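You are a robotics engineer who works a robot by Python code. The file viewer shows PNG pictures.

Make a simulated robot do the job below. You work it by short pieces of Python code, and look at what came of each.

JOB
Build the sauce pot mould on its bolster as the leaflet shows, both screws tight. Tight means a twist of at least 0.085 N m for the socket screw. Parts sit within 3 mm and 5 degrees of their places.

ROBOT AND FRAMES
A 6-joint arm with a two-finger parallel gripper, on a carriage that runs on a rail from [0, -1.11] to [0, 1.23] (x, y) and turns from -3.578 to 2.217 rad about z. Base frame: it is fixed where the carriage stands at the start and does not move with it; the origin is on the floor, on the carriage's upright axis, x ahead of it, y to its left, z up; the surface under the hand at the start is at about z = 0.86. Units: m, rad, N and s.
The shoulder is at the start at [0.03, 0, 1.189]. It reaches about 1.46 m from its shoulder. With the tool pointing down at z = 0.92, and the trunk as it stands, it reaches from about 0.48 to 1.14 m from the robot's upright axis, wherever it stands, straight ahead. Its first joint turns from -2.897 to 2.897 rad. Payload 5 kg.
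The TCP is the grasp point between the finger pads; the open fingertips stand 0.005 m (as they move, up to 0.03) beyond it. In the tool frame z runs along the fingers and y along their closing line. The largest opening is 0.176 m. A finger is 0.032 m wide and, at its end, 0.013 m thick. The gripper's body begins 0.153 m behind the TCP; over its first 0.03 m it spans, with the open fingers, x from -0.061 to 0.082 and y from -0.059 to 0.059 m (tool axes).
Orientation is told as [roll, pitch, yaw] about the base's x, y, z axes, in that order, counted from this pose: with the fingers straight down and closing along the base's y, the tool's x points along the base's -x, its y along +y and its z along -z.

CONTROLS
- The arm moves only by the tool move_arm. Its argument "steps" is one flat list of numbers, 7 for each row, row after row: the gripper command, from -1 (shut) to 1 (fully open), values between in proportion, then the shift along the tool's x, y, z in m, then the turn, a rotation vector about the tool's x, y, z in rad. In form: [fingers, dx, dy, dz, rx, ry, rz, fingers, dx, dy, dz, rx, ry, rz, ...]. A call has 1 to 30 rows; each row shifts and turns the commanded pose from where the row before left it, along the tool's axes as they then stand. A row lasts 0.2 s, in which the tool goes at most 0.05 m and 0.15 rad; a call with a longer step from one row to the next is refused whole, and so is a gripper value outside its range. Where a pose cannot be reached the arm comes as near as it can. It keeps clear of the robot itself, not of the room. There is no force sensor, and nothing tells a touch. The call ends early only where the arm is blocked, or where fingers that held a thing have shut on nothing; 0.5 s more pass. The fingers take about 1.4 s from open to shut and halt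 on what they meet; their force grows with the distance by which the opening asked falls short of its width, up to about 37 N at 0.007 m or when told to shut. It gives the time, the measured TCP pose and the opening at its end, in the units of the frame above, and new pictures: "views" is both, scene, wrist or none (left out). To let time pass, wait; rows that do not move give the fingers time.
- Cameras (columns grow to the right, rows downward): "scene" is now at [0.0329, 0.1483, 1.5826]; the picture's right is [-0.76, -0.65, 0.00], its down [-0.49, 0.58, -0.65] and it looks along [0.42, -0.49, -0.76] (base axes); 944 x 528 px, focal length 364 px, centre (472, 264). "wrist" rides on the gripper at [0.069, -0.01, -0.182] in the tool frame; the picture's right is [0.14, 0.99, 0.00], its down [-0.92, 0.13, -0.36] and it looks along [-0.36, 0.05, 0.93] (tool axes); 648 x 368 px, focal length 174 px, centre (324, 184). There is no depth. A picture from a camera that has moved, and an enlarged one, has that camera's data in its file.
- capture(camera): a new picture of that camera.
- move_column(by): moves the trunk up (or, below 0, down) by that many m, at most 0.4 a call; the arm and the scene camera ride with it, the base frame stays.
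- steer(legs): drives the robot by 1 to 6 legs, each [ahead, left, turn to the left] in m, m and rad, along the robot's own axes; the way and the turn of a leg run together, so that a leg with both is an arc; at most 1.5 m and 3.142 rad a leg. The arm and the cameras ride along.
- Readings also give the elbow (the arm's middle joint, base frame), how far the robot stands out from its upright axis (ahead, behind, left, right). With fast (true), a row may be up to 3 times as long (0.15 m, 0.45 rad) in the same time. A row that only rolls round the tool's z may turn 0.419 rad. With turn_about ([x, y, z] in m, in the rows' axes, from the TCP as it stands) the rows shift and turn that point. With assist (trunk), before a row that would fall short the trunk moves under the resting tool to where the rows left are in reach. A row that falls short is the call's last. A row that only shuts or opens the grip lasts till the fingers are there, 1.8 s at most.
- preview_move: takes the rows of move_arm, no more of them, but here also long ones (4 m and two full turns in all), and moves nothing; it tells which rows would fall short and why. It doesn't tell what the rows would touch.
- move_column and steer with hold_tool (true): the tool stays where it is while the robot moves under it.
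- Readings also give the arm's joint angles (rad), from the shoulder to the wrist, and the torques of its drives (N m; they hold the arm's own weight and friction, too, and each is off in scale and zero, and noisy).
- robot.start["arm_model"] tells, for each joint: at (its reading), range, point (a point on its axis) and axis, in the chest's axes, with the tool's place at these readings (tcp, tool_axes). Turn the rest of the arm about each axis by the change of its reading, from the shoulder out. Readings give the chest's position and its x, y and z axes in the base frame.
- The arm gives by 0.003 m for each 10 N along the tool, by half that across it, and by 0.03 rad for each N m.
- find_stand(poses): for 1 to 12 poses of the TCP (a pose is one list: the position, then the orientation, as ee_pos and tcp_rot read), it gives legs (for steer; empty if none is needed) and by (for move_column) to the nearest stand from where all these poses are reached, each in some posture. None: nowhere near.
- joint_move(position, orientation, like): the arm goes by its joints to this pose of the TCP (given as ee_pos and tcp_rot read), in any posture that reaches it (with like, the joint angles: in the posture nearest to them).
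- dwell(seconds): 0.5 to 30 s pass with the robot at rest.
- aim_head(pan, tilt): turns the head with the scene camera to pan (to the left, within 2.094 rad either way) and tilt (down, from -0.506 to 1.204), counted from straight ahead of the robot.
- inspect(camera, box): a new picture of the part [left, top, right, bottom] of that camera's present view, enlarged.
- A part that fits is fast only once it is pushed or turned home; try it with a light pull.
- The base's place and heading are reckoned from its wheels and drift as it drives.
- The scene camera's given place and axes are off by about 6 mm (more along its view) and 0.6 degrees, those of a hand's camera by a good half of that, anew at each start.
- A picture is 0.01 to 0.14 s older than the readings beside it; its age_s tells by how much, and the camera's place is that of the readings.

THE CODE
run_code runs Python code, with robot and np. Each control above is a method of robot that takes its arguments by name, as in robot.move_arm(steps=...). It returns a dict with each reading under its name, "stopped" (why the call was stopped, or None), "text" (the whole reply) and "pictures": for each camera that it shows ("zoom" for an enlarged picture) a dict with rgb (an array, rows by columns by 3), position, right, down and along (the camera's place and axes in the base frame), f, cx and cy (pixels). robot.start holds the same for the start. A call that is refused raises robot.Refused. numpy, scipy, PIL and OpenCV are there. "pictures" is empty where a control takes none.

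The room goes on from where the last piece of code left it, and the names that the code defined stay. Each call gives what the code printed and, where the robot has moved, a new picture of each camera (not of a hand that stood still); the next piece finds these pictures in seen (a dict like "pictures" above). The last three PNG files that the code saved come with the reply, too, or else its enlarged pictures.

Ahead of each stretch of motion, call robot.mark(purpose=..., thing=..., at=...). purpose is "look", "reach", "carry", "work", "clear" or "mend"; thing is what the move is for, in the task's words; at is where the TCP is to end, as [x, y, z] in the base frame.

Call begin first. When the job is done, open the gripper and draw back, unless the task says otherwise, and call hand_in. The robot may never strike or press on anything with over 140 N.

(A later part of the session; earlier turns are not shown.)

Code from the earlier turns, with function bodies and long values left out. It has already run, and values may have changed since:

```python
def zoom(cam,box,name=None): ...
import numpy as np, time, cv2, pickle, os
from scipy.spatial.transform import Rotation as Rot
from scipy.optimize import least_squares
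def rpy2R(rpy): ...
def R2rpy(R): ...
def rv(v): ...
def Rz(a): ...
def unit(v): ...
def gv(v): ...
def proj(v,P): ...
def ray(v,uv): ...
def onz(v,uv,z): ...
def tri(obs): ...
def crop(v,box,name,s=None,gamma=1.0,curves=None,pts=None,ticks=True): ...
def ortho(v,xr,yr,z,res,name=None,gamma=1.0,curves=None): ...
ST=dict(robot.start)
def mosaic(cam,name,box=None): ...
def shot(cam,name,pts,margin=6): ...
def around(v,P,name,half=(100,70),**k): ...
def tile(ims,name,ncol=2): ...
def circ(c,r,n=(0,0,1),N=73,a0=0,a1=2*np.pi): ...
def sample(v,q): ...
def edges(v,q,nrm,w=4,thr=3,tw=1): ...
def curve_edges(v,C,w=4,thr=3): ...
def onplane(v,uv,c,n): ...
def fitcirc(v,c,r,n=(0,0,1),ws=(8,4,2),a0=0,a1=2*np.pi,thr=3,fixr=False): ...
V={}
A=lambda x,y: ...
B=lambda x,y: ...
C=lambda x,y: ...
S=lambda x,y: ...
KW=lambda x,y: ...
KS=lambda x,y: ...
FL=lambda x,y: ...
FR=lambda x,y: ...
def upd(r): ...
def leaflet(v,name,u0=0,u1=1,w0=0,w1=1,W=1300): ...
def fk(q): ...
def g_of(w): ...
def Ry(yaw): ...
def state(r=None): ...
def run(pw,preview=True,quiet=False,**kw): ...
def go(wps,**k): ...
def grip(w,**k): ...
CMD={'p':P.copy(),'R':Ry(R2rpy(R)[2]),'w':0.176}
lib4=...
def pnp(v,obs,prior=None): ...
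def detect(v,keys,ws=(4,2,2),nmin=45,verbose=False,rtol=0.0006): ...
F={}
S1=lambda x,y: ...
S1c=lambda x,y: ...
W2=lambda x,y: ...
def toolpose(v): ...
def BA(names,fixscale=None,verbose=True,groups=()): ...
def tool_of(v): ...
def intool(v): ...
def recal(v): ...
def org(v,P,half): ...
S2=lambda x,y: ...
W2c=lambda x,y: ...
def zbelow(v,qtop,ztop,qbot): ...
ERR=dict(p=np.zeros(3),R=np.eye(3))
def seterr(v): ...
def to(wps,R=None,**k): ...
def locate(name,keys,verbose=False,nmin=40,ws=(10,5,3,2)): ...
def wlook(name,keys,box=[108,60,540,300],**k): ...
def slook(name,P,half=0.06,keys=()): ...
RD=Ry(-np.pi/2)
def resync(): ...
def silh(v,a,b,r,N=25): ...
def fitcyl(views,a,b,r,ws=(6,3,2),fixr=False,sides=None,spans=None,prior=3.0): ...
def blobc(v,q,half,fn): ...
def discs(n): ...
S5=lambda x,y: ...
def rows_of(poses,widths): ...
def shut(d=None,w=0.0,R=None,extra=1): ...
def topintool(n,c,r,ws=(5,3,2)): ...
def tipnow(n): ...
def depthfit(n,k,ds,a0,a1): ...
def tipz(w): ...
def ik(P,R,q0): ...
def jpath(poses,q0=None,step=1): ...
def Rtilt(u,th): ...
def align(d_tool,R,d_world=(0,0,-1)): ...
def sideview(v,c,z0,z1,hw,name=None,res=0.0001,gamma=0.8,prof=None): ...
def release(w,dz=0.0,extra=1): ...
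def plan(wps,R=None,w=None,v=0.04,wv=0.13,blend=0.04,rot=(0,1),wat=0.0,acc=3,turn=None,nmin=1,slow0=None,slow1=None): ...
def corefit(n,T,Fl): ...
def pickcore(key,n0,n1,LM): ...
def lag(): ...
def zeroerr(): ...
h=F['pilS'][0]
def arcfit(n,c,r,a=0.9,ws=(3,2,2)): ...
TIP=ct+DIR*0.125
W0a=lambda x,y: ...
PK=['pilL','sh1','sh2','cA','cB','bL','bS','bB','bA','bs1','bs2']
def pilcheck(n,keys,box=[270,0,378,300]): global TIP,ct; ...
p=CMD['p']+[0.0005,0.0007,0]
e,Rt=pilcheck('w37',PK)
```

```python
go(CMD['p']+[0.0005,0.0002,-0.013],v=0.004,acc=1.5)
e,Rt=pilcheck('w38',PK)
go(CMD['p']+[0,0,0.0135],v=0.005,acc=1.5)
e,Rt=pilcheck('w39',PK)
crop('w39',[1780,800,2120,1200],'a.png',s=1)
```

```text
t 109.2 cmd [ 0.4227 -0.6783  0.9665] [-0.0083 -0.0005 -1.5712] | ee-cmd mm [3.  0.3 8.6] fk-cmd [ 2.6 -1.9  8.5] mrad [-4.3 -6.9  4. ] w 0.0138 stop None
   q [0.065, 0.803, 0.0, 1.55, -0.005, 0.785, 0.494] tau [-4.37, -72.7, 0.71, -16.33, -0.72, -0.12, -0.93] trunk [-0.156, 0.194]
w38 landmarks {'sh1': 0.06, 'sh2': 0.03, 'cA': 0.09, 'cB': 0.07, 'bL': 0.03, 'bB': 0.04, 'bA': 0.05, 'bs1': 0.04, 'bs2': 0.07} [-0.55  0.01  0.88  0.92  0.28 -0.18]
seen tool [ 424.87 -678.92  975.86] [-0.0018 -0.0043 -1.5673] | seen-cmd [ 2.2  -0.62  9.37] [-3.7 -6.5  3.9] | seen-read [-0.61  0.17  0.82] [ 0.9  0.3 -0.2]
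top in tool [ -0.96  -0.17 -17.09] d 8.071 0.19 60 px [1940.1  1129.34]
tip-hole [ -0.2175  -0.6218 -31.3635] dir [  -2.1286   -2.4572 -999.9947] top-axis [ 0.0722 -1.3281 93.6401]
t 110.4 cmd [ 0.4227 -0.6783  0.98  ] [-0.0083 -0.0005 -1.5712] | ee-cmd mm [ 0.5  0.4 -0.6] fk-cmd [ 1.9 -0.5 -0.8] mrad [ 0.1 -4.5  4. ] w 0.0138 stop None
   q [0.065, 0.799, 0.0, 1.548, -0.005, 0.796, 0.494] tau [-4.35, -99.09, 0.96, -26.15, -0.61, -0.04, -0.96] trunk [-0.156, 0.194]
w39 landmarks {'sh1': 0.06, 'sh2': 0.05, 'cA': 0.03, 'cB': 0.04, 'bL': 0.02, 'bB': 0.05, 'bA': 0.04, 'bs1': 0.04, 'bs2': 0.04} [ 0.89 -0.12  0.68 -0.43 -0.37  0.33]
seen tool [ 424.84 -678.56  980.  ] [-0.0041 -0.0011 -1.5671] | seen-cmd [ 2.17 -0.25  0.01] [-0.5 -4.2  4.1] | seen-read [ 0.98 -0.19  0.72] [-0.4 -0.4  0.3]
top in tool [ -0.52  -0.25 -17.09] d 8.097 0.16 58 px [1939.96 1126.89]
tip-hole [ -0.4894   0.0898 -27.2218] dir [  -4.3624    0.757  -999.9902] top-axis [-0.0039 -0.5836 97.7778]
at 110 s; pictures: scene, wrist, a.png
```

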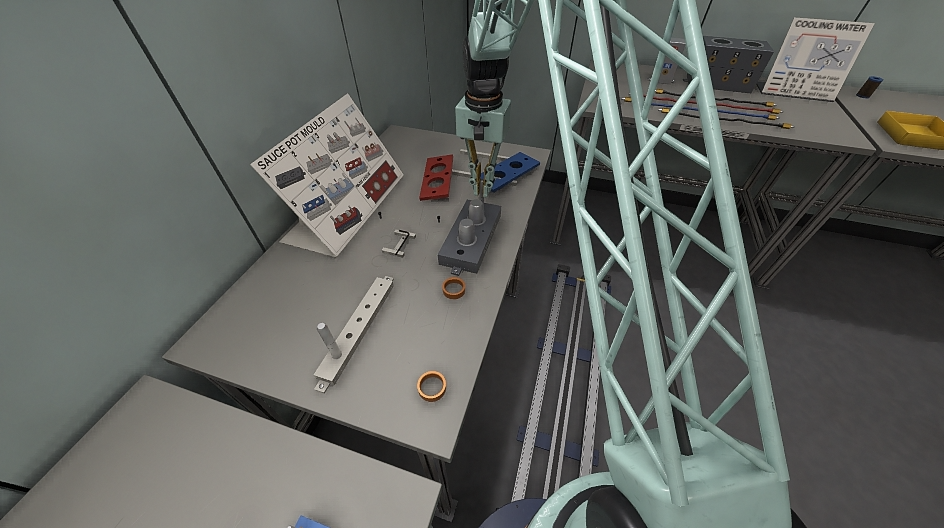

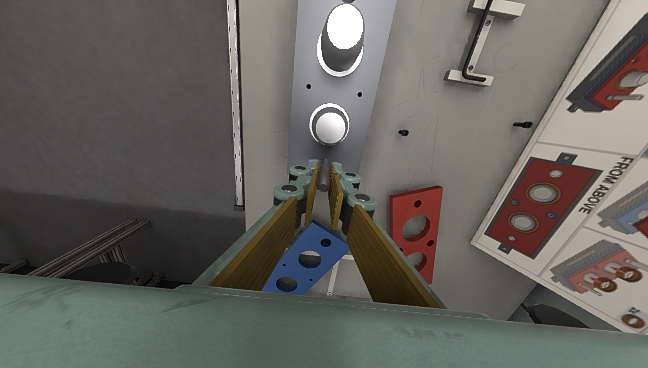

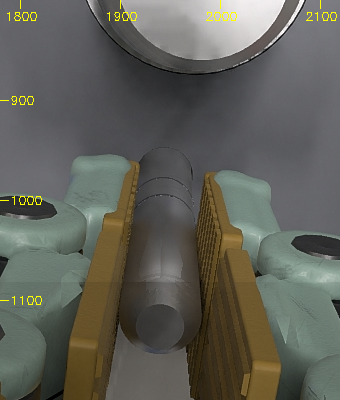

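```python
go(CMD['p']+[0,0.0002,-0.0075],v=0.004,acc=1)
robot.mark(purpose='clear',thing='thin guide pillar',at=[h[0],h[1],1.06])
release(0.040,dz=0.002)
c=F['pL'][0]; gp=np.r_[c[:2],c[2]-0.045+0.029]
robot.mark(purpose='reach',thing='thick guide pillar',at=gp.tolist())
def zeroerr():
    ERR['p']=np.array([0.0002,0.0003,-0.0004]); ERR['R']=rv([-0.003,-0.007,0.003])
zeroerr()
to([[h[0],h[1],1.085],[gp[0],gp[1],1.085],gp],R=RD,v=0.04,blend=[0.05,0.05],acc=5)
RK=['rh1','rh2','rt1','rt2','ring1','ring2','pL']
wlook('w40',RK,box=[140,60,356,300])
Pt,Rt=tool_of('w40'); print('pillar in tool',Rt.T@(c-[0,0,0.03]-Pt)*1e3)
crop('w40',[1700,700,2200,1300],'a.png',s=1,gamma=0.8)
```

```text
t 111.3 cmd [ 0.4227 -0.6781  0.9725] [-0.0083 -0.0005 -1.5712] | ee-cmd mm [ 1.9 -0.8  3.6] fk-cmd [ 2.1 -1.3  2.6] mrad [ 2.7 -3.1  4. ] w 0.0138 stop None
   q [0.065, 0.805, 0.0, 1.545, -0.005, 0.796, 0.494] tau [-4.07, -91.09, 0.86, -21.99, -0.59, -0.06, -0.88] trunk [-0.156, 0.194]
t 112.2 cmd [ 0.4227 -0.6781  0.9745] [-0.0083 -0.0005 -1.5712] | ee-cmd mm [0.9 1.1 0.4] fk-cmd [ 1.7 -0.4 -0.6] mrad [-1.7 -5.5  2. ] w 0.0398 stop None
   q [0.065, 0.803, 0.0, 1.553, -0.005, 0.785, 0.496] tau [-4.29, -96.73, 0.86, -25.51, -0.54, 0.13, -0.92] trunk [-0.156, 0.194]
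t 117.4 cmd [ 0.5846 -0.1261  0.9767] [-0.007   0.003  -1.5738] | ee-cmd mm [ 0.5 -1.2 -0.4] fk-cmd [-0.5 -0.6 -0.7] mrad [-2.2 -2.6  5.9] w 0.0398 stop None
   q [-0.66, 0.545, 0.0, 2.18, -0.002, 0.421, 1.218] tau [-4.24, -72.46, 0.66, -18.06, -0.59, 0.12, -1.01] trunk [-0.156, 0.194]
w40 landmarks {'rh1': 0.03, 'rh2': 0.02, 'rt1': 0.07, 'rt2': 0.1, 'ring2': 0.06, 'pL': 0.02} [-0.04  0.    0.41 -0.15 -0.65 -0.69]
seen tool [ 584.64 -127.02  976.57] [-0.0039  0.0001 -1.568 ] | seen-cmd [ 0.07 -0.96 -0.14] [-2.9 -3.1  5.8] | seen-read [ 0.03 -0.03  0.42] [-0.1 -0.6 -0.7]
pillar in tool [ 1.2595  0.194  14.2587]
at 117 s; pictures: scene, wrist, a.png
```

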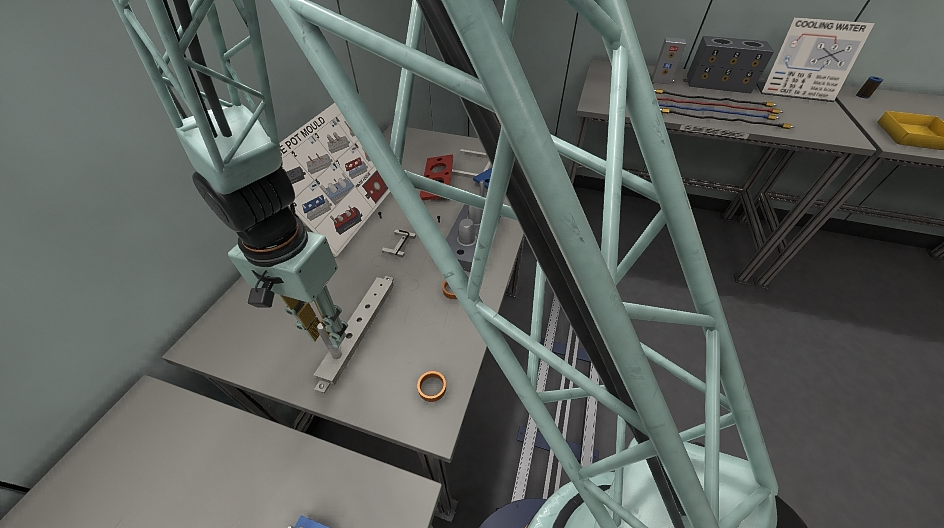

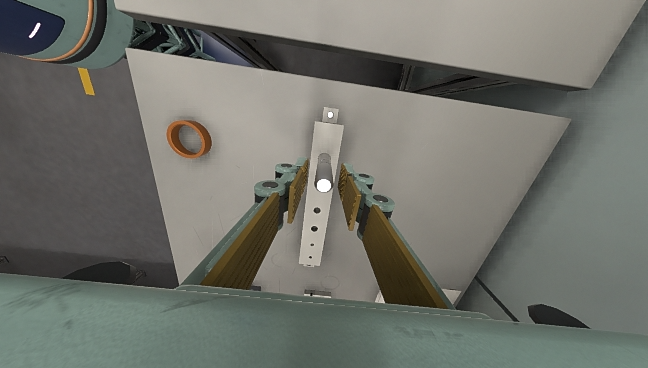

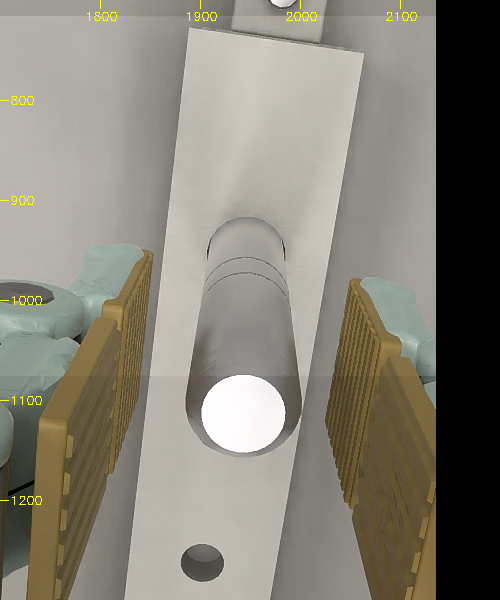

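```python
c=F.pop('pL')[0]; RK=['rh1','rh2','rt1','rt2','ring1','ring2']; RTOP=0.007
shut(extra=2)
wlook('w41',RK,box=[140,60,356,300])
Pt,Rt=tool_of('w41'); ct=topintool('w41',Rt.T@(c-Pt),RTOP); DIR=Rt.T@[0,0,-1]; DIR=unit(DIR*[1,0,1])
assert 0.017<ST['width']<0.022
h=F['pilL'][0]; TIP=ct+DIR*0.125; RG=align(DIR,RD)
tgt=h+[0,0,0.006]-RG@TIP
robot.mark(purpose='carry',thing='thick guide pillar',at=(tgt-[0,0,0.036]).tolist())
p=CMD['p'].copy(); ERR['p']=np.array([0.0018,-0.0004,-0.0007]); ERR['R']=rv([-0.002,-0.005,0.005]); t=tgt-ERR['p']
go([[p[0],p[1],1.05],[t[0],t[1],1.05],t],R=ERR['R'].T@RG,rot=(0.1,0.9),blend=[0.04,0.03],v=0.03,acc=5,slow0=(0.022,0.005))
PK=['sh1','sh2','cA','cB','ring1','rh1','rh2','rt1','rt2']
wlook('w42',PK,box=[216,0,540,300])
ct=topintool('w42',ct,RTOP); cb=arcfit('w42',ct+DIR*0.122,0.010); DIR=unit(cb-ct); TIP=ct+DIR*0.125
Pt,Rt=tool_of('w42'); print('tip-hole',(tipnow('w42')-h)*1e3,'dir',Rt@DIR)
slook('s42',h+[0,0,0.05],keys=['pilL','sh1','ring1'])
crop('w42',[1780,700,2120,1200],'a.png',s=1.5,gamma=0.8)
around('s42',h+[0,0,0.04],'b.png',half=(120,120),s=3.5,gamma=0.8,curves=silh('s42',Pt+Rt@ct,Pt+Rt@TIP,0.01)+[circ(Pt+Rt@TIP,0.0085)])
```

```text
t 118.7 cmd [ 0.5846 -0.1261  0.9767] [-0.007   0.003  -1.5738] | ee-cmd mm [ 0.4 -1.2 -0.3] fk-cmd [ 0.6 -1.1 -0.3] mrad [-3.  -3.4  4.8] w 0.0199 stop None
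   q [-0.66, 0.545, 0.0, 2.178, -0.003, 0.422, 1.22] tau [-3.81, -71.14, 0.17, -18.36, -0.61, 0.14, -0.99] trunk [-0.156, 0.194]
w41 landmarks {'rh1': 0.05, 'rh2': 0.03, 'rt1': 0.06, 'rt2': 0.1, 'ring2': 0.03} [-0.37  0.22  0.27 -0.1   0.07 -0.2 ]
seen tool [ 584.67 -127.05  976.7 ] [-0.0041 -0.0004 -1.5683] | seen-cmd [ 0.1  -0.99 -0.01] [-3.4 -2.9  5.5] | seen-read [-0.4   0.21  0.28] [-0.1  0.1 -0.2]
top in tool [  1.25  -0.56 -15.61] d 14.034 0.13 73 px [1939.58 1113.57]
t 124.1 cmd [ 0.4235 -0.4833  1.0154] [-0.005   0.0016 -1.5758] | ee-cmd mm [2.4 1.5 0.3] fk-cmd [ 1.1 -0.2 -1.6] mrad [-0.7 -5.7  0.4] w 0.0199 stop None
   q [-0.066, 0.579, 0.0, 1.957, 0.002, 0.606, 0.628] tau [-4.4, -81.93, 0.8, -23.25, -0.49, 0.12, -0.99] trunk [-0.156, 0.194]
w42 landmarks {'cA': 0.01, 'cB': 0.05, 'ring1': 0.1, 'rh1': 0.02, 'rh2': 0.09, 'rt1': 0.05} [-0.25 -0.52 -0.27 -0.37  0.35 -0.8 ]
seen tool [ 424.89 -483.25 1014.49] [-0.0001  0.0009 -1.5761] | seen-cmd [ 1.4   0.09 -0.92] [-0.7 -4.9 -0.3] | seen-read [-0.36 -0.6  -0.24] [-0.4  0.3 -0.8]
top in tool [  1.44  -0.52 -15.61] d 14.032 0.11 73 px [1940.01 1112.57]
arc [  2.44  -0.41 106.39] 0.16 53
tip-hole [-0.2487  1.8027  5.7886] dir [ 0.0008  0.0092 -1.    ]
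s42 landmarks {'pilL': 0.13, 'sh1': 0.04, 'ring1': 0.09} [-0.02 -0.01 -0.02  0.01  0.02 -0.03]
at 124 s; pictures: scene, wrist, a.png, b.png
```

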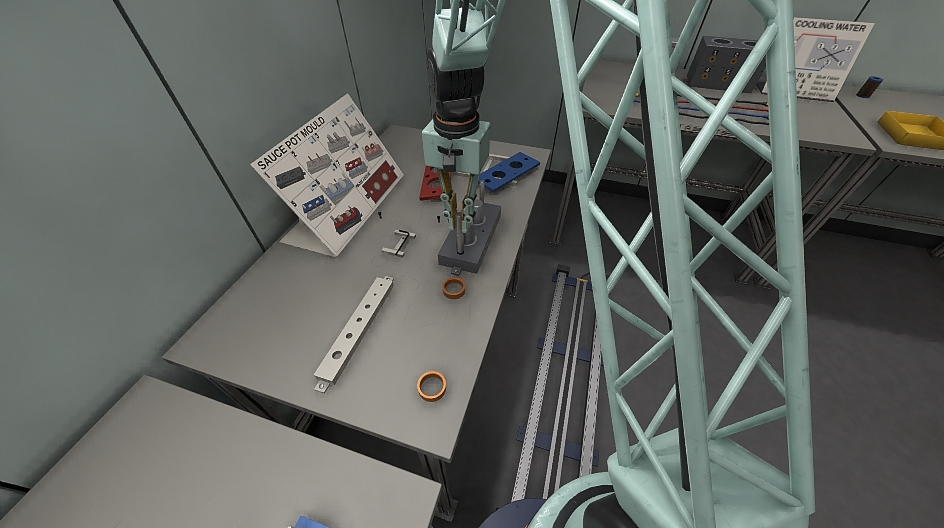

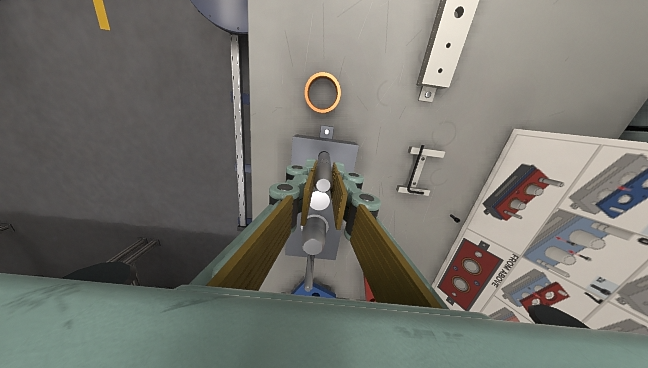

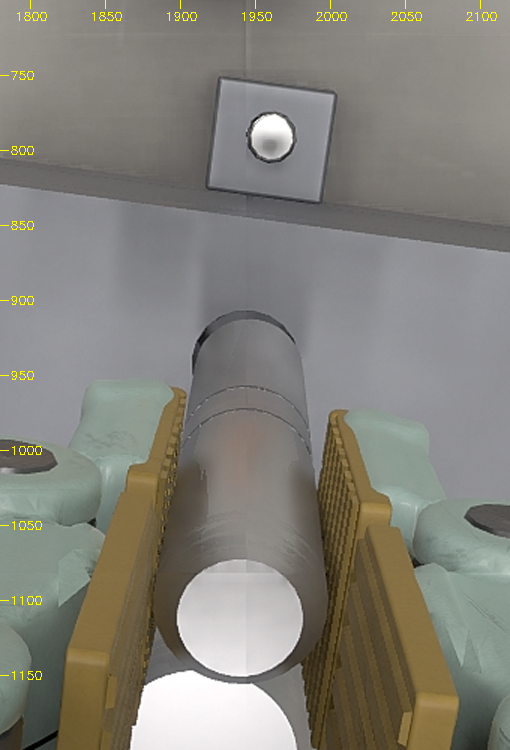

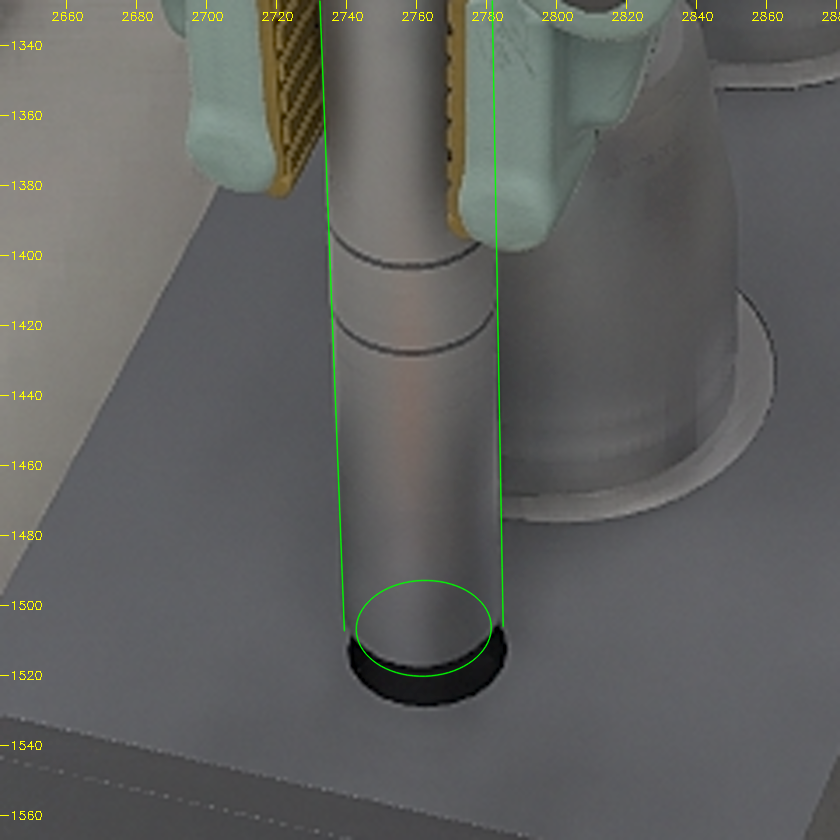

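```python
vt=intool('w42'); q=(1780+246/1.5,700+319.5/1.5); g=onplane(vt,q,[0,0,cb[2]],[0,0,1]); print(g*1e3)
cb=arcfit('w42',np.array([g[0]-0.0099,0.0,cb[2]]),0.010,ws=(1.5,1.5)); DIR=unit(cb-ct); TIP=ct+DIR*0.125
e=(tipnow('w42')-h)*1e3; print('tip-hole',e,'dir',Rt@DIR)
around('s42',h+[0,0,0.01],'b.png',half=(50,50),s=6,gamma=0.8,curves=silh('s42',Pt+Rt@ct,Pt+Rt@TIP,0.01)+[circ(Pt+Rt@TIP,0.0085)])
if np.linalg.norm(e[:2])<0.9:
    to([h+[0,0,0.002]-Rt@TIP,h+[0,0,-0.010]-Rt@TIP],v=0.003,acc=2,blend=0.001)
    e,Rt=pilcheck('w43',PK)
    if e[2]<-7:
        robot.mark(purpose='work',thing='thick guide pillar',at=(h+[0,0,-0.030]-Rt@TIP).tolist())
        p=CMD['p']-np.r_[e[:2],0]*0.7e-3
        go([p+[0,0,-0.003],p+[0,0,-0.025]],v=0.004,acc=2,blend=0.001)
        e,Rt=pilcheck('w44',PK)
```

```text
[ 10.7262  -1.4338 106.3925]
arc [  0.95   0.46 106.39] 0.14 70
tip-hole [0.6347 0.268  5.7878] dir [ 0.0078 -0.0031 -1.    ]
t 126.0 cmd [ 0.4229 -0.4836  0.9996] [-0.005   0.0016 -1.5758] | ee-cmd mm [ 1.5 -0.1 -0.9] fk-cmd [ 1.7 -0.5 -1.6] mrad [-0.5 -4.2 -1.9] w 0.0199 stop None
   q [-0.066, 0.599, 0.0, 1.963, 0.0, 0.581, 0.632] tau [-4.82, -82.24, 0.85, -22.93, -0.76, -0.14, -0.88] trunk [-0.156, 0.194]
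w43 landmarks {'cA': 0.09, 'cB': 0.09, 'ring1': 0.02} [ 0.58  0.45  0.51 -0.47 -0.12  0.71]
seen tool [ 425.14 -483.54  998.89] [-0.001   0.0012 -1.5762] | seen-cmd [ 2.29  0.07 -0.73] [-0.4 -4.  -0.4] | seen-read [0.65 0.37 0.54] [-0.5 -0.1  0.7]
top in tool [  1.45  -0.21 -15.61] d 14.026 0.14 73 px [1941.83 1112.72]
tip-hole [ 0.7885  0.0127 -9.8081] dir [   6.9357   -2.8208 -999.972 ] top-axis [  0.2272   0.3783 115.1881]
t 128.0 cmd [ 0.4223 -0.4836  0.9746] [-0.005   0.0016 -1.5758] | ee-cmd mm [1.8 1.  5.2] fk-cmd [ 2.4 -1.   4. ] mrad [-1.2 -6.7 -0.5] w 0.0199 stop None
   q [-0.065, 0.623, 0.0, 1.972, 0.003, 0.546, 0.627] tau [-2.93, -68.74, 0.56, -16.43, -0.77, 0.17, -0.94] trunk [-0.156, 0.194]
w44 landmarks {'cA': 0.04, 'cB': 0.02, 'ring1': 0.01} [-0.12  0.11 -0.25  0.19 -0.   -0.46]
seen tool [ 424.26 -483.47  978.95] [ 0.0009  0.0014 -1.5764] | seen-cmd [1.95 0.14 4.33] [-0.3 -5.9 -0.6] | seen-read [-0.15  0.14 -0.26] [ 0.2 -0.  -0.5]
top in tool [  1.52  -0.56 -15.61] d 14.013 0.11 71 px [1939.84 1112.09]
tip-hole [  0.1097   0.0956 -29.7464] dir [   8.8213   -2.6613 -999.9576] top-axis [-1.0317  0.5099 95.2484]
at 128 s; pictures: scene, wrist, b.png
```

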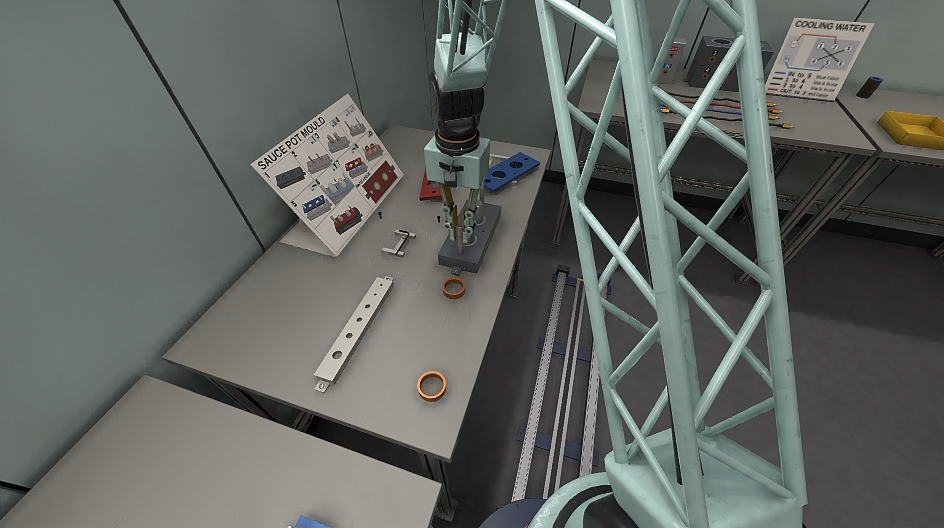

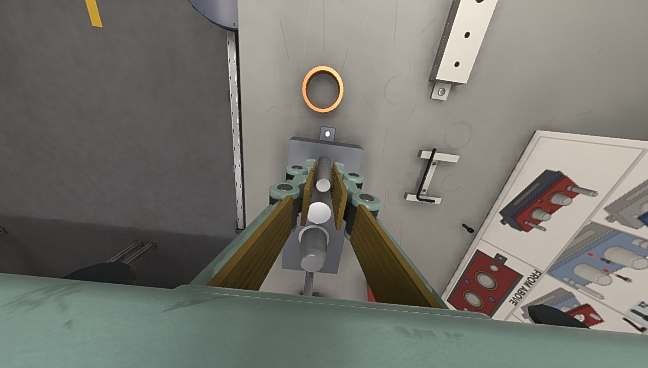

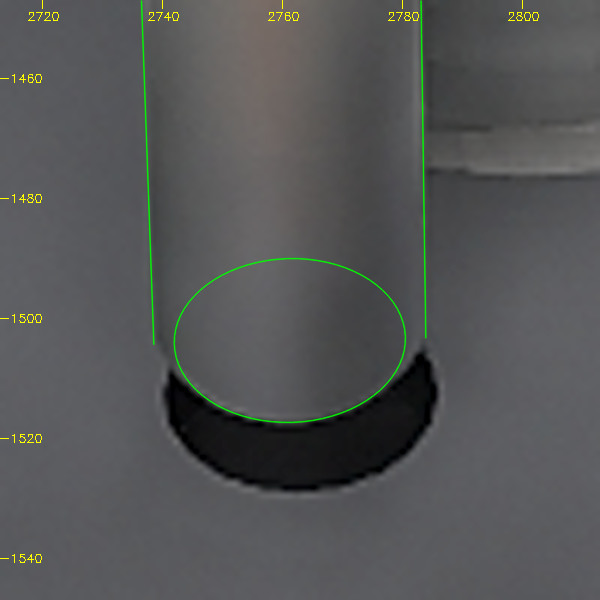

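```python
CB=(F['bA'][0]+F['bB'][0])/2; ub=unit((F['bL'][0]-F['bS'][0])*[1,1,0]); nb=np.array([ub[1],-ub[0],0])
for q in [S1c(502,289),S1c(672,390),S1c(1066,157),S1c(896,71)]:
    P=onz('s1',q,CB[2])-CB; print(np.round([P@ub*1e3,P@nb*1e3],1))
print(zbelow('s1',S1c(672,390),CB[2],S1c(671,414)))
print('rail end',onz('s1',[S1c(866,333),S1c(871,317),S1c(392,62),S1c(399,49)],0.8713))
p=tool_of('w44')[0]
robot.mark(purpose='clear',thing='thick guide pillar',at=[p[0],p[1],1.06])
release(0.045,dz=0.003)
RB=Ry(np.arctan2(ub[1],ub[0])-np.pi); gp=np.r_[(CB-0.0009*ub)[:2],0.9003]; print(gp,R2rpy(RB))
robot.mark(purpose='reach',thing='blue plate',at=gp.tolist())
ERR['p']=np.array([0.0015,-0.0003,-0.0007]); ERR['R']=rv([-0.002,-0.005,0.004])
to([[p[0],p[1],1.075],[gp[0],gp[1]+0.03,1.06],gp+[0,0,0.06],gp+[0,0,0.02]],R=RB,w=0.128,wat=0.1,rot=(0.15,0.85),v=0.04,blend=[0.045,0.08,0.03],acc=5)
BKEY=['bL','bS','bB','bA','bs1','bs2']
wlook('w45',BKEY,box=[162,0,486,300])
Pt,Rt=tool_of('w45'); print('plate in tool',Rt.T@(CB-Pt)*1e3,Rt.T@ub)
crop('w45',[1300,300,2600,1600],'a.png',s=0.7,gamma=0.8)
```

```text
[120.7  46.7]
[120.3 -47.9]
[-119.4  -47.6]
[-119.8   47.9]
(array([ 419.5421, -796.9224,  885.2882]), np.float64(874.0300005689161))
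rail end [[ 0.3598 -0.8767  0.8713]
 [ 0.3604 -0.8882  0.8713]
 [ 0.6092 -1.0168  0.8713]
 [ 0.6099 -1.0284  0.8713]]
t 128.7 cmd [ 0.4223 -0.4836  0.9776] [-0.005   0.0016 -1.5758] | ee-cmd mm [0.9 1.3 0.3] fk-cmd [ 2.5  0.1 -1.8] mrad [ 3.2 -6.   2.1] w 0.0453 stop None
   q [-0.065, 0.627, 0.0, 1.972, 0.007, 0.546, 0.621] tau [-4.37, -80.21, 0.46, -20.6, -0.77, 0.03, -0.87] trunk [-0.156, 0.194]
[ 0.4031 -0.9261  0.9003] [ 0.      0.     -2.0734]
t 133.2 cmd [ 0.4016 -0.9258  0.921 ] [-0.0053 -0.0007 -2.0774] | ee-cmd mm [1.6 1.  1.6] fk-cmd [2.4 0.5 1.3] mrad [-2.9 -7.4  2. ] w 0.1276 stop None
   q [0.192, 1.206, 0.0, 0.724, 0.002, 1.21, 0.871] tau [-3.41, -121.29, 0.39, -29.86, -0.64, 0.11, -1.01] trunk [-0.156, 0.194]
w45 landmarks {'bL': 0.09, 'bS': 0.16, 'bB': 0.11, 'bA': 0.09, 'bs1': 0.11, 'bs2': 0.04} [ 0.79 -0.04  0.42 -0.63 -0.21 -0.13]
seen tool [ 404.46 -925.23  922.91] [ 0.0031 -0.0005 -2.0757] | seen-cmd [2.83 0.62 1.91] [-3.9 -7.5  1.7] | seen-read [ 0.82 -0.15  0.46] [-0.6 -0.2 -0.1]
plate in tool [-0.5293 -0.8401 37.6215] [ 1.     -0.0023 -0.0005]
at 133 s; pictures: scene, wrist, a.png
```

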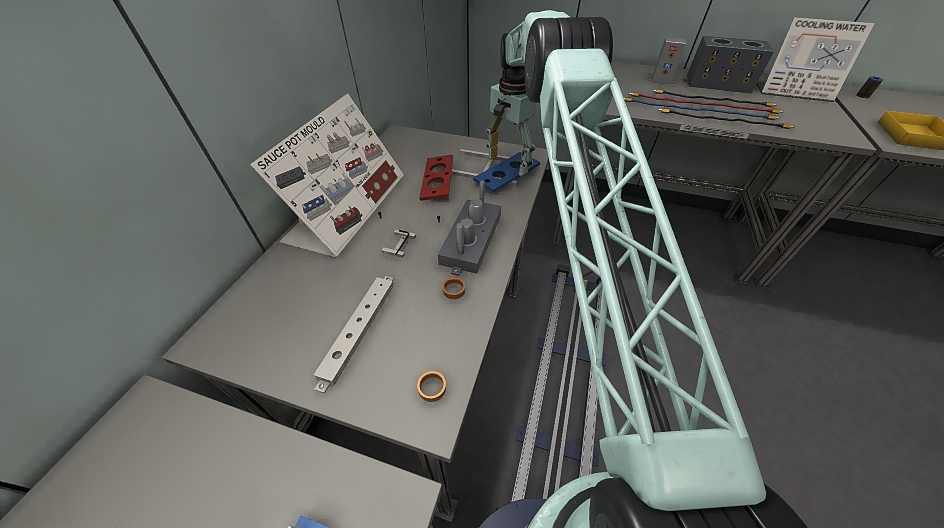

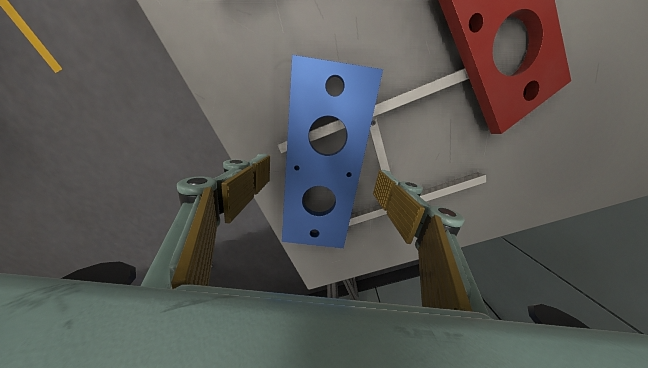

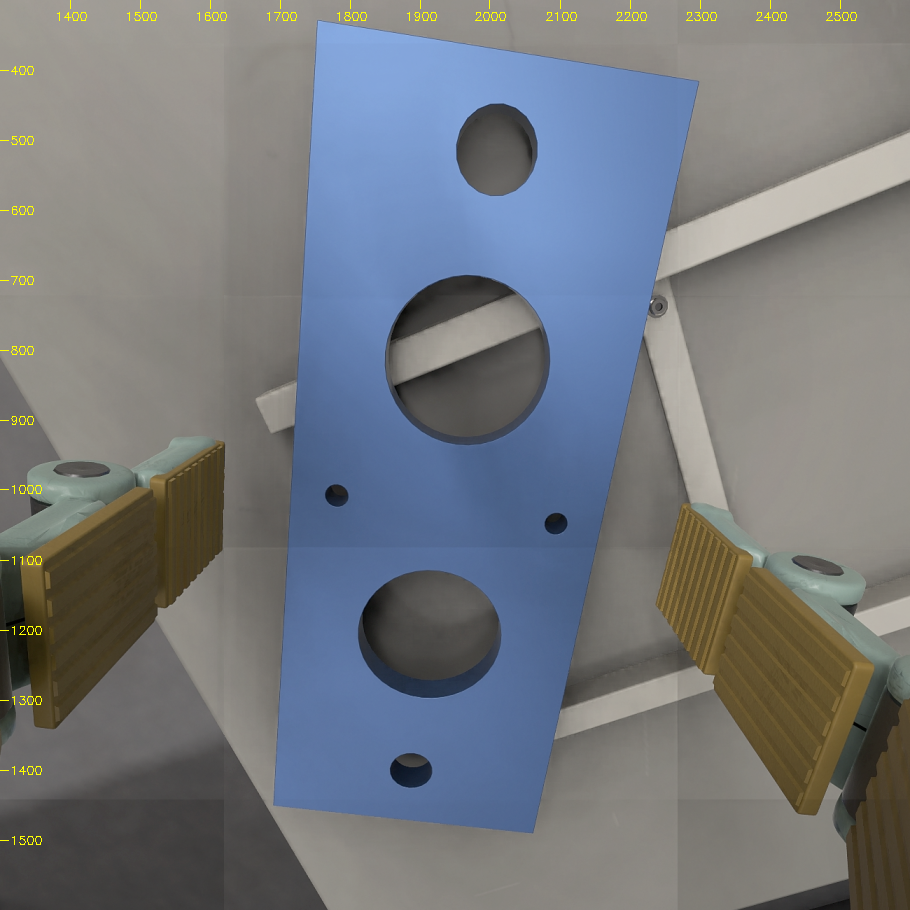

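```python
def botfit(n,k,nrm,a0,a1,ds=np.arange(0.009,0.019,0.0002)):
    c,r=F[k]; out=[]
    for d in ds:
        q=proj(n,circ(c-np.array(nrm)*d,r+0.0002,n=nrm,a0=a0,a1=a1,N=15)); q2=proj(n,circ(c-np.array(nrm)*d,r-0.0002,n=nrm,a0=a0,a1=a1,N=15))
        out.append(np.linalg.norm((sample(n,q)-sample(n,q2)).mean(0)))
    return ds[int(np.argmax(out))]
TB=botfit('w45','bS',(0,0,1),-2.07-0.4,-2.07+0.4); print(TB,botfit('w45','bA',(0,0,1),-2.07-0.4,-2.07+0.4),botfit('w0','bA',(0,0,1),-1.57-0.4,-1.57+0.4))
TB=round(TB,3)
gp[2]=CB[2]-TB+0.0008+tipz(0.096)+0.0018; print(gp)
Rt=tool_of('w45')[1]
to(gp,v=0.008,acc=2,w=0.118)
tau0=np.array(ST['joint torques'])
shut(extra=2)
wlook('w46',BKEY,box=[270,40,378,280])
Pt,Rt=tool_of('w46'); print('plate in tool',Rt.T@(CB-Pt)*1e3,Rt.T@ub,Rt.T@[0,0,1])
HT={k:Rt.T@(F[k][0]-Pt) for k in BKEY}
crop('w46',[1300,300,2600,1600],'a.png',s=0.5,gamma=0.8)
```

```text
0.011600000000000006 0.011600000000000006 0.011800000000000007
[ 0.4031 -0.9261  0.902 ]
t 134.5 cmd [ 0.4003 -0.9268  0.9001] [-0.0053 -0.0007 -2.0774] | ee-cmd mm [2.7 0.2 0.9] fk-cmd [ 2.3 -0.7  0.8] mrad [-4.7 -8.1  2. ] w 0.1177 stop None
   q [0.194, 1.225, 0.0, 0.726, 0.002, 1.187, 0.869] tau [-4.57, -123.31, 1.17, -30.31, -0.62, 0.02, -0.95] trunk [-0.156, 0.194]
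t 136.2 cmd [ 0.4003 -0.9268  0.9001] [-0.0053 -0.0007 -2.0774] | ee-cmd mm [2.2 0.4 1.3] fk-cmd [ 2.  -0.1  0.8] mrad [-2.9 -7.4  2. ] w 0.0962 stop None
   q [0.194, 1.225, 0.0, 0.726, 0.002, 1.189, 0.869] tau [-4.95, -123.12, 1.4, -29.15, -0.62, -0.89, -0.69] trunk [-0.156, 0.194]
w46 landmarks {'bL': 0.1, 'bS': 0.2, 'bB': 0.14, 'bA': 0.1, 'bs1': 0.21, 'bs2': 0.01} [ 0.54  0.04 -0.25 -1.05  0.03 -0.02]
seen tool [ 402.96 -926.8   900.96] [ 0.0025 -0.001  -2.0756] | seen-cmd [ 2.66 -0.03  0.85] [-4.1 -6.7  1.8] | seen-read [ 0.54 -0.15 -0.19] [-1.  0. -0.]
plate in tool [ 1.5655 -0.2036 15.6656] [ 1.     -0.0022 -0.001 ] [-0.001   0.0025 -1.    ]
at 136 s; pictures: scene, wrist, a.png
```

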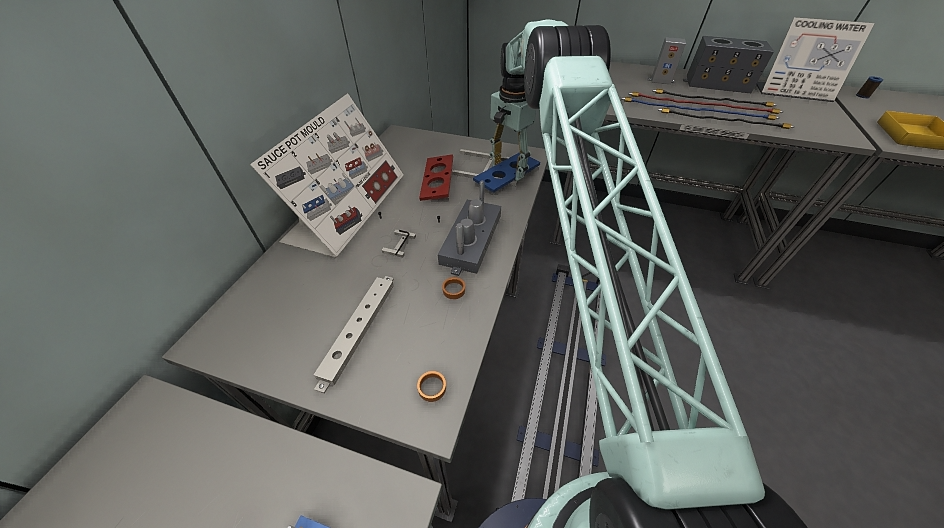

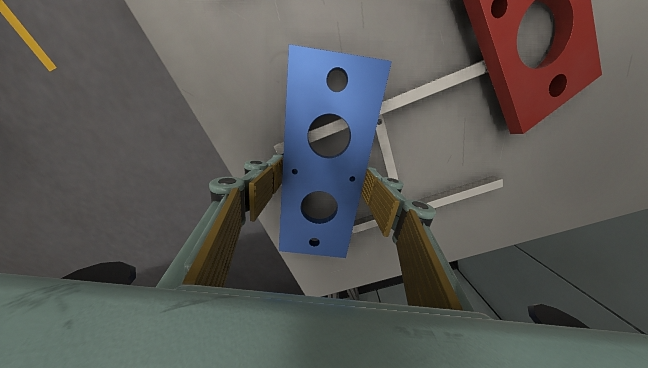

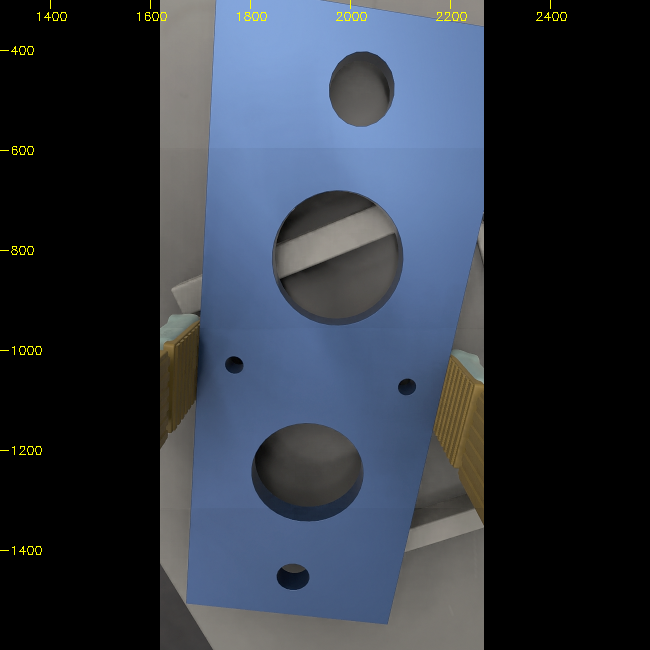

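```python
def platemodel(rc,rs): return {'L':([0.098,0,0],0.0104),'S':([-0.098,0,0],0.0074),'B':([0.044,0,0],rc),'A':([-0.044,0,0],rc),'s1':([0,0.034,0],rs),'s2':([0,-0.034,0],rs)}
MB=platemodel(0.02345,0.00342)
def platefit(views,M,c,R,wss=((6,3,2),(2,2)),nmin=45,verbose=True,keys=None):
    """c: centre of the top face, R: columns long axis (to the large hole), side, up"""
    for ws in wss:
        ob=[]
        for v in views:
            for k,(x,r) in M.items():
                if keys and k not in keys: continue
                try: c2,r2,m,cnt,_=fitcirc(v,c+R@x,r,n=R[:,2],ws=ws if r>0.005 else ws[1:])
                except Exception: continue
                if cnt>=nmin and abs(r2-r)<0.0004+0.02*r: ob.append((v,np.array(x),proj(v,c2),k,r2))
        f=lambda z:np.concatenate([proj(v,c+z[:3]*1e-3+rv(z[3:]*1e-3)@R@x)-q for v,x,q,k,r in ob]+[z*0.01])
        s=least_squares(f,np.zeros(6),loss='soft_l1',f_scale=0.4); c=c+s.x[:3]*1e-3; R=rv(s.x[3:]*1e-3)@R
    if verbose: print('plate',c*1e3,'long',R[:,0],'up',R[:,2],[(o[3],round(o[4]*2e3,2)) for o in ob],'res',np.round(abs(s.fun[:-6]).max(),2))
    return c,R
cP=Rt.T@(CB-Pt); RPl=Rt.T@np.array([ub,np.cross([0,0,1],ub),[0,0,1]]).T
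cP,RPl=platefit([intool('w46')],MB,cP,RPl)
for k in BKEY: F.pop(k)
CM=(F['pilS'][0]+F['pilL'][0])/2; print(CM)
robot.mark(purpose='carry',thing='blue plate',at=[CM[0],CM[1]-0.0015,0.927])
go(CMD['p']+[0,0,0.018],v=0.004,acc=2)
mosaic('wrist','w47',[270,40,378,280]); cP2,RPl2=platefit([intool('w47')],MB,cP,RPl,wss=((12,6,3),(3,2)))
crop('w47',[1300,300,2600,1600],'a.png',s=0.5,gamma=0.8)
```

```text
plate [ 1.533  -0.1806 15.7069] long [ 1.     -0.0021 -0.0008] up [-0.0008  0.0029 -1.    ] [('L', np.float64(21.11)), ('S', np.float64(15.03)), ('B', np.float64(47.17)), ('A', np.float64(47.13)), ('s1', np.float64(7.08)), ('s2', np.float64(7.06))] res 0.18
[ 0.4247 -0.5805  0.8993]
t 137.9 cmd [ 0.4003 -0.9268  0.9181] [-0.0053 -0.0007 -2.0774] | ee-cmd mm [ 3.1 -0.1 -0. ] fk-cmd [ 2.4 -1.   0.3] mrad [-3.8 -7.7  2. ] w 0.0962 stop None
   q [0.194, 1.213, 0.0, 0.716, 0.002, 1.21, 0.869] tau [-4.54, -129.15, 0.53, -33.57, -0.66, -0.05, -0.97] trunk [-0.156, 0.194]
plate [ 1.5378 -0.1775 15.7611] long [ 1.     -0.0021 -0.0008] up [-0.0008  0.001  -1.    ] [('L', np.float64(21.13)), ('S', np.float64(15.11)), ('B', np.float64(47.17)), ('A', np.float64(47.12)), ('s1', np.float64(7.16)), ('s2', np.float64(7.08))] res 0.15
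at 138 s; pictures: scene, wrist, a.png
```

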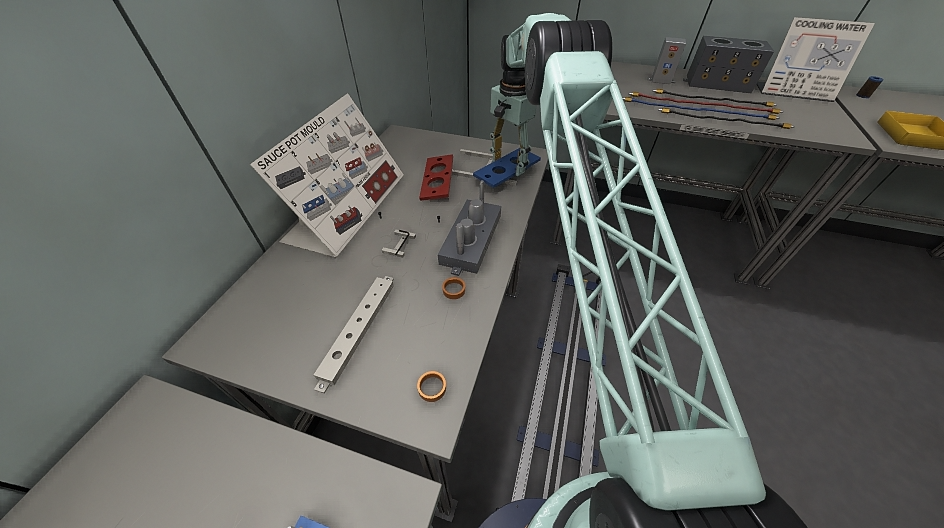

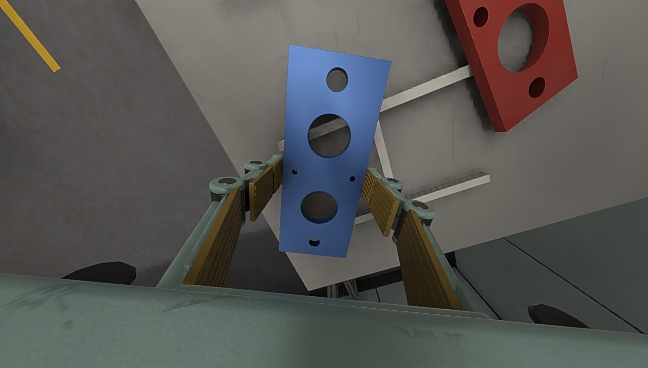

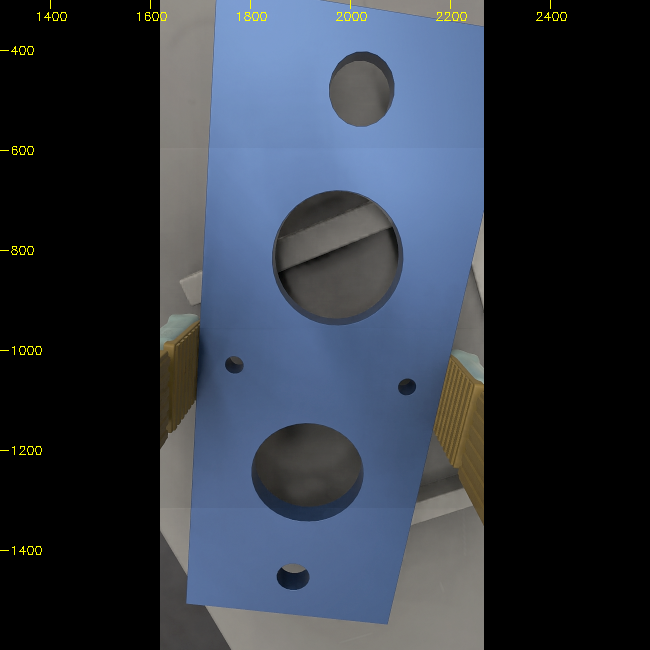

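```python
cP,RPl=cP2,RPl2
shot('scene','s47',[[0.36,-0.38,0.86],[0.75,-0.95,0.9],[0.42,-0.7,1.0],[0.73,-0.55,0.86]]); locate('s47',['sh1','sh2','cA','cB','ring1','rh1','rh2'])
for k,hk,r in (('pS','pilS',0.004),('pL','pilL',0.007)):
    c,r2,m,cnt,_=fitcirc('s47',F[hk][0]+[0,0,0.095],r,ws=(2,2,2)); F[k]=[c,r]; print(k,(c-F[hk][0])*1e3,r2,m,cnt)
# red plate, as further landmarks
W14=lambda x,y:(x,y)
rp={'S':[('s1',S1c(174,408)),('w14',(612,642)),('w0',W0a(935,876))],'L':[('s1',S1c(219,134)),('w0',W0a(565,930))],'s':[('s1',S1c(279,252)),('w14',(325,410)),('w0',W0a(698,840))]}
rp={k:tri(o)[0] for k,o in rp.items()}; cR=(rp['S']+rp['L'])/2; ex=unit(rp['L']-rp['S']); ez=unit(np.cross(ex,rp['s']-cR)); ez*=np.sign(ez[2]); RR=np.array([ex,np.cross(ez,ex),ez]).T
print([fitcirc('w14',cR+RR@x,r,n=ez,ws=(12,6,2))[1:4] for x,r in (([-0.044,0,0],0.0295),([0,0.034,0],0.0075))])
MR=platemodel(0.0295,0.0075)
cR,RR=platefit(['s1','w14','w0','w1','s47'],MR,cR,RR)
for k,(x,r) in MR.items(): F['r'+k]=[cR+RR@x,r,RR[:,2].copy()]
lib4=lib4.replace("fitcirc(v,c,r,ws=ws)","fitcirc(v,c,r,ws=ws,n=F[k][2] if len(F[k])>2 else (0,0,1))"); exec(lib4)
RW=np.array([[0,1,0],[-1,0,0],[0,0,1.]]).T   # wanted plate axes: long +y, up +z
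RG=RW@RPl.T; TIP=cP-RPl[:,2]*TB; h=CM
tgt=h+[0,0,0.095+0.004]-RG@TIP
ERR['p']=np.array([0.0022,-0.0003,-0.0005])
to([[0.404,-0.912,1.055],[tgt[0],tgt[1],1.055],tgt],R=RG,rot=(0.15,0.85),blend=[0.05,0.028],v=0.025,acc=5)
PK=['pL','ring1','rh1','rh2','rt1','rL','rS','rA','rB','rs1','rs2']
wlook('w48',PK,box=[216,0,540,300],verbose=True)
cP,RPl=platefit([intool('w48')],MB,cP,RPl); TIP=cP-RPl[:,2]*TB
def platerr(n):
    Pt,Rt=tool_of(n); Rw=Rt@RPl; c=Pt+Rt@TIP
    print('plate-centre',np.round((c-CM)*1e3,2),'rot mrad',np.round(Rot.from_matrix(Rw@RW.T).as_rotvec()*1e3,1),'L',np.round((c+Rw[:,0]*0.098-F['pL'][0])*1e3,2),'S',np.round((c-Rw[:,0]*0.098-F['pS'][0])*1e3,2)); return (c-CM)*1e3,Rt
platerr('w48')
slook('s48',h+[0,0,0.08],half=0.1,keys=['ring1','sh1'])
crop('w48',[1300,300,2600,1600],'a.png',s=0.7,gamma=0.8)
around('s48',h+[0,0,0.07],'b.png',half=(220,260),s=1.8,gamma=0.8)
```

```text
s47 landmarks {'sh1': 0.02, 'cA': 0.02, 'cB': 0.04, 'ring1': 0.04, 'rh1': 0.06, 'rh2': 0.02} [ 0.01 -0.06 -0.02 -0.03  0.01 -0.  ]
pS [-0.0816 -0.1072 95.    ] 0.004032135461060369 0.17259545856764005 67
pL [ 0.1517 -0.1273 95.    ] 0.0069715304461478705 0.21170230220346406 56
[(np.float64(0.03397670174035529), 0.3692869288809477, 23), (np.float64(0.006577773595713803), 0.4298515525787798, 32)]
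plate [ 628.6757 -829.2374  879.7395] long [ 0.2761 -0.9611  0.0002] up [0.1735 0.05   0.9836] [('L', np.float64(20.55)), ('S', np.float64(14.66)), ('B', np.float64(58.6)), ('A', np.float64(58.64)), ('s2', np.float64(15.61)), ('S', np.float64(14.9)), ('B', np.float64(59.45)), ('A', np.float64(59.05)), ('s1', np.float64(15.84)), ('s2', np.float64(15.9)), ('L', np.float64(20.69)), ('S', np.float64(14.75)), ('B', np.float64(58.82)), ('A', np.float64(58.83)), ('s1', np.float64(15.68)), ('s2', np.float64(15.74)), ('L', np.float64(20.7)), ('S', np.float64(14.76)), ('B', np.float64(58.85)), ('A', np.float64(58.83)), ('s2', np.float64(15.76)), ('L', np.float64(20.59)), ('S', np.float64(14.67)), ('B', np.float64(58.63)), ('A', np.float64(58.62)), ('s1', np.float64(15.64)), ('s2', np.float64(15.57))] res 1.25
t 143.1 cmd [ 0.4227 -0.5817  1.0266] [-0.0058  0.0033 -1.5747] | ee-cmd mm [ 1.1  0.3 -2.1] fk-cmd [ 1.2  0.9 -1.8] mrad [-3.6 -4.5  4.4] w 0.0962 stop None
   q [0.007, 0.653, 0.0, 1.756, -0.002, 0.733, 0.553] tau [-4.18, -92.41, 0.2, -26.87, -0.64, 0.1, -0.89] trunk [-0.156, 0.194]
   pL [-0.01  0.    0.  ] d 14.08 0.15 73 True
   ring1 [ 0.01 -0.    0.  ] d 57.93 0.18 56 True
   rL [ 0.02  0.03 -0.01] d 20.67 0.19 73 True
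   rS [-0.02 -0.21  0.01] d 14.5 0.17 33 False
   rA [-0.01 -0.05  0.  ] d 58.74 0.2 41 True
   rB [-0.07  0.08  0.01] d 58.74 0.22 58 True
   rs1 [0. 0. 0.] d 15.0 nan 0 False
   rs2 [ 0.08 -0.03 -0.01] d 15.74 0.17 73 True
w48 landmarks {'pL': 0.05, 'ring1': 0.03, 'rL': 0.07, 'rA': 0.13, 'rB': 0.16, 'rs2': 0.16} [ 0.65 -0.09  1.07 -0.56 -0.34 -1.2 ]
seen tool [ 424.44 -581.33 1025.76] [-0.0006 -0.0014 -1.5714] | seen-cmd [ 1.79  0.38 -0.81] [-4.7 -5.2  3.3] | seen-read [ 0.63 -0.2   1.11] [-0.6 -0.3 -1.2]
plate [ 1.5289 -0.1642 15.7383] long [ 1.     -0.002  -0.0005] up [-0.0005 -0.0008 -1.    ] [('L', np.float64(21.14)), ('S', np.float64(14.96)), ('B', np.float64(47.21)), ('A', np.float64(47.09)), ('s1', np.float64(7.21)), ('s2', np.float64(7.05))] res 0.13
plate-centre [-0.42  0.65 98.71] rot mrad [-0.9 -0.2  1.5] L [-0.74  0.78  3.62] S [-0.16  0.75  3.8 ]
s48 landmarks {'ring1': 0.02, 'sh1': 0.03} [-0.04 -0.01 -0.02  0.01  0.03 -0.03]
at 143 s; pictures: scene, wrist, a.png, b.png
```

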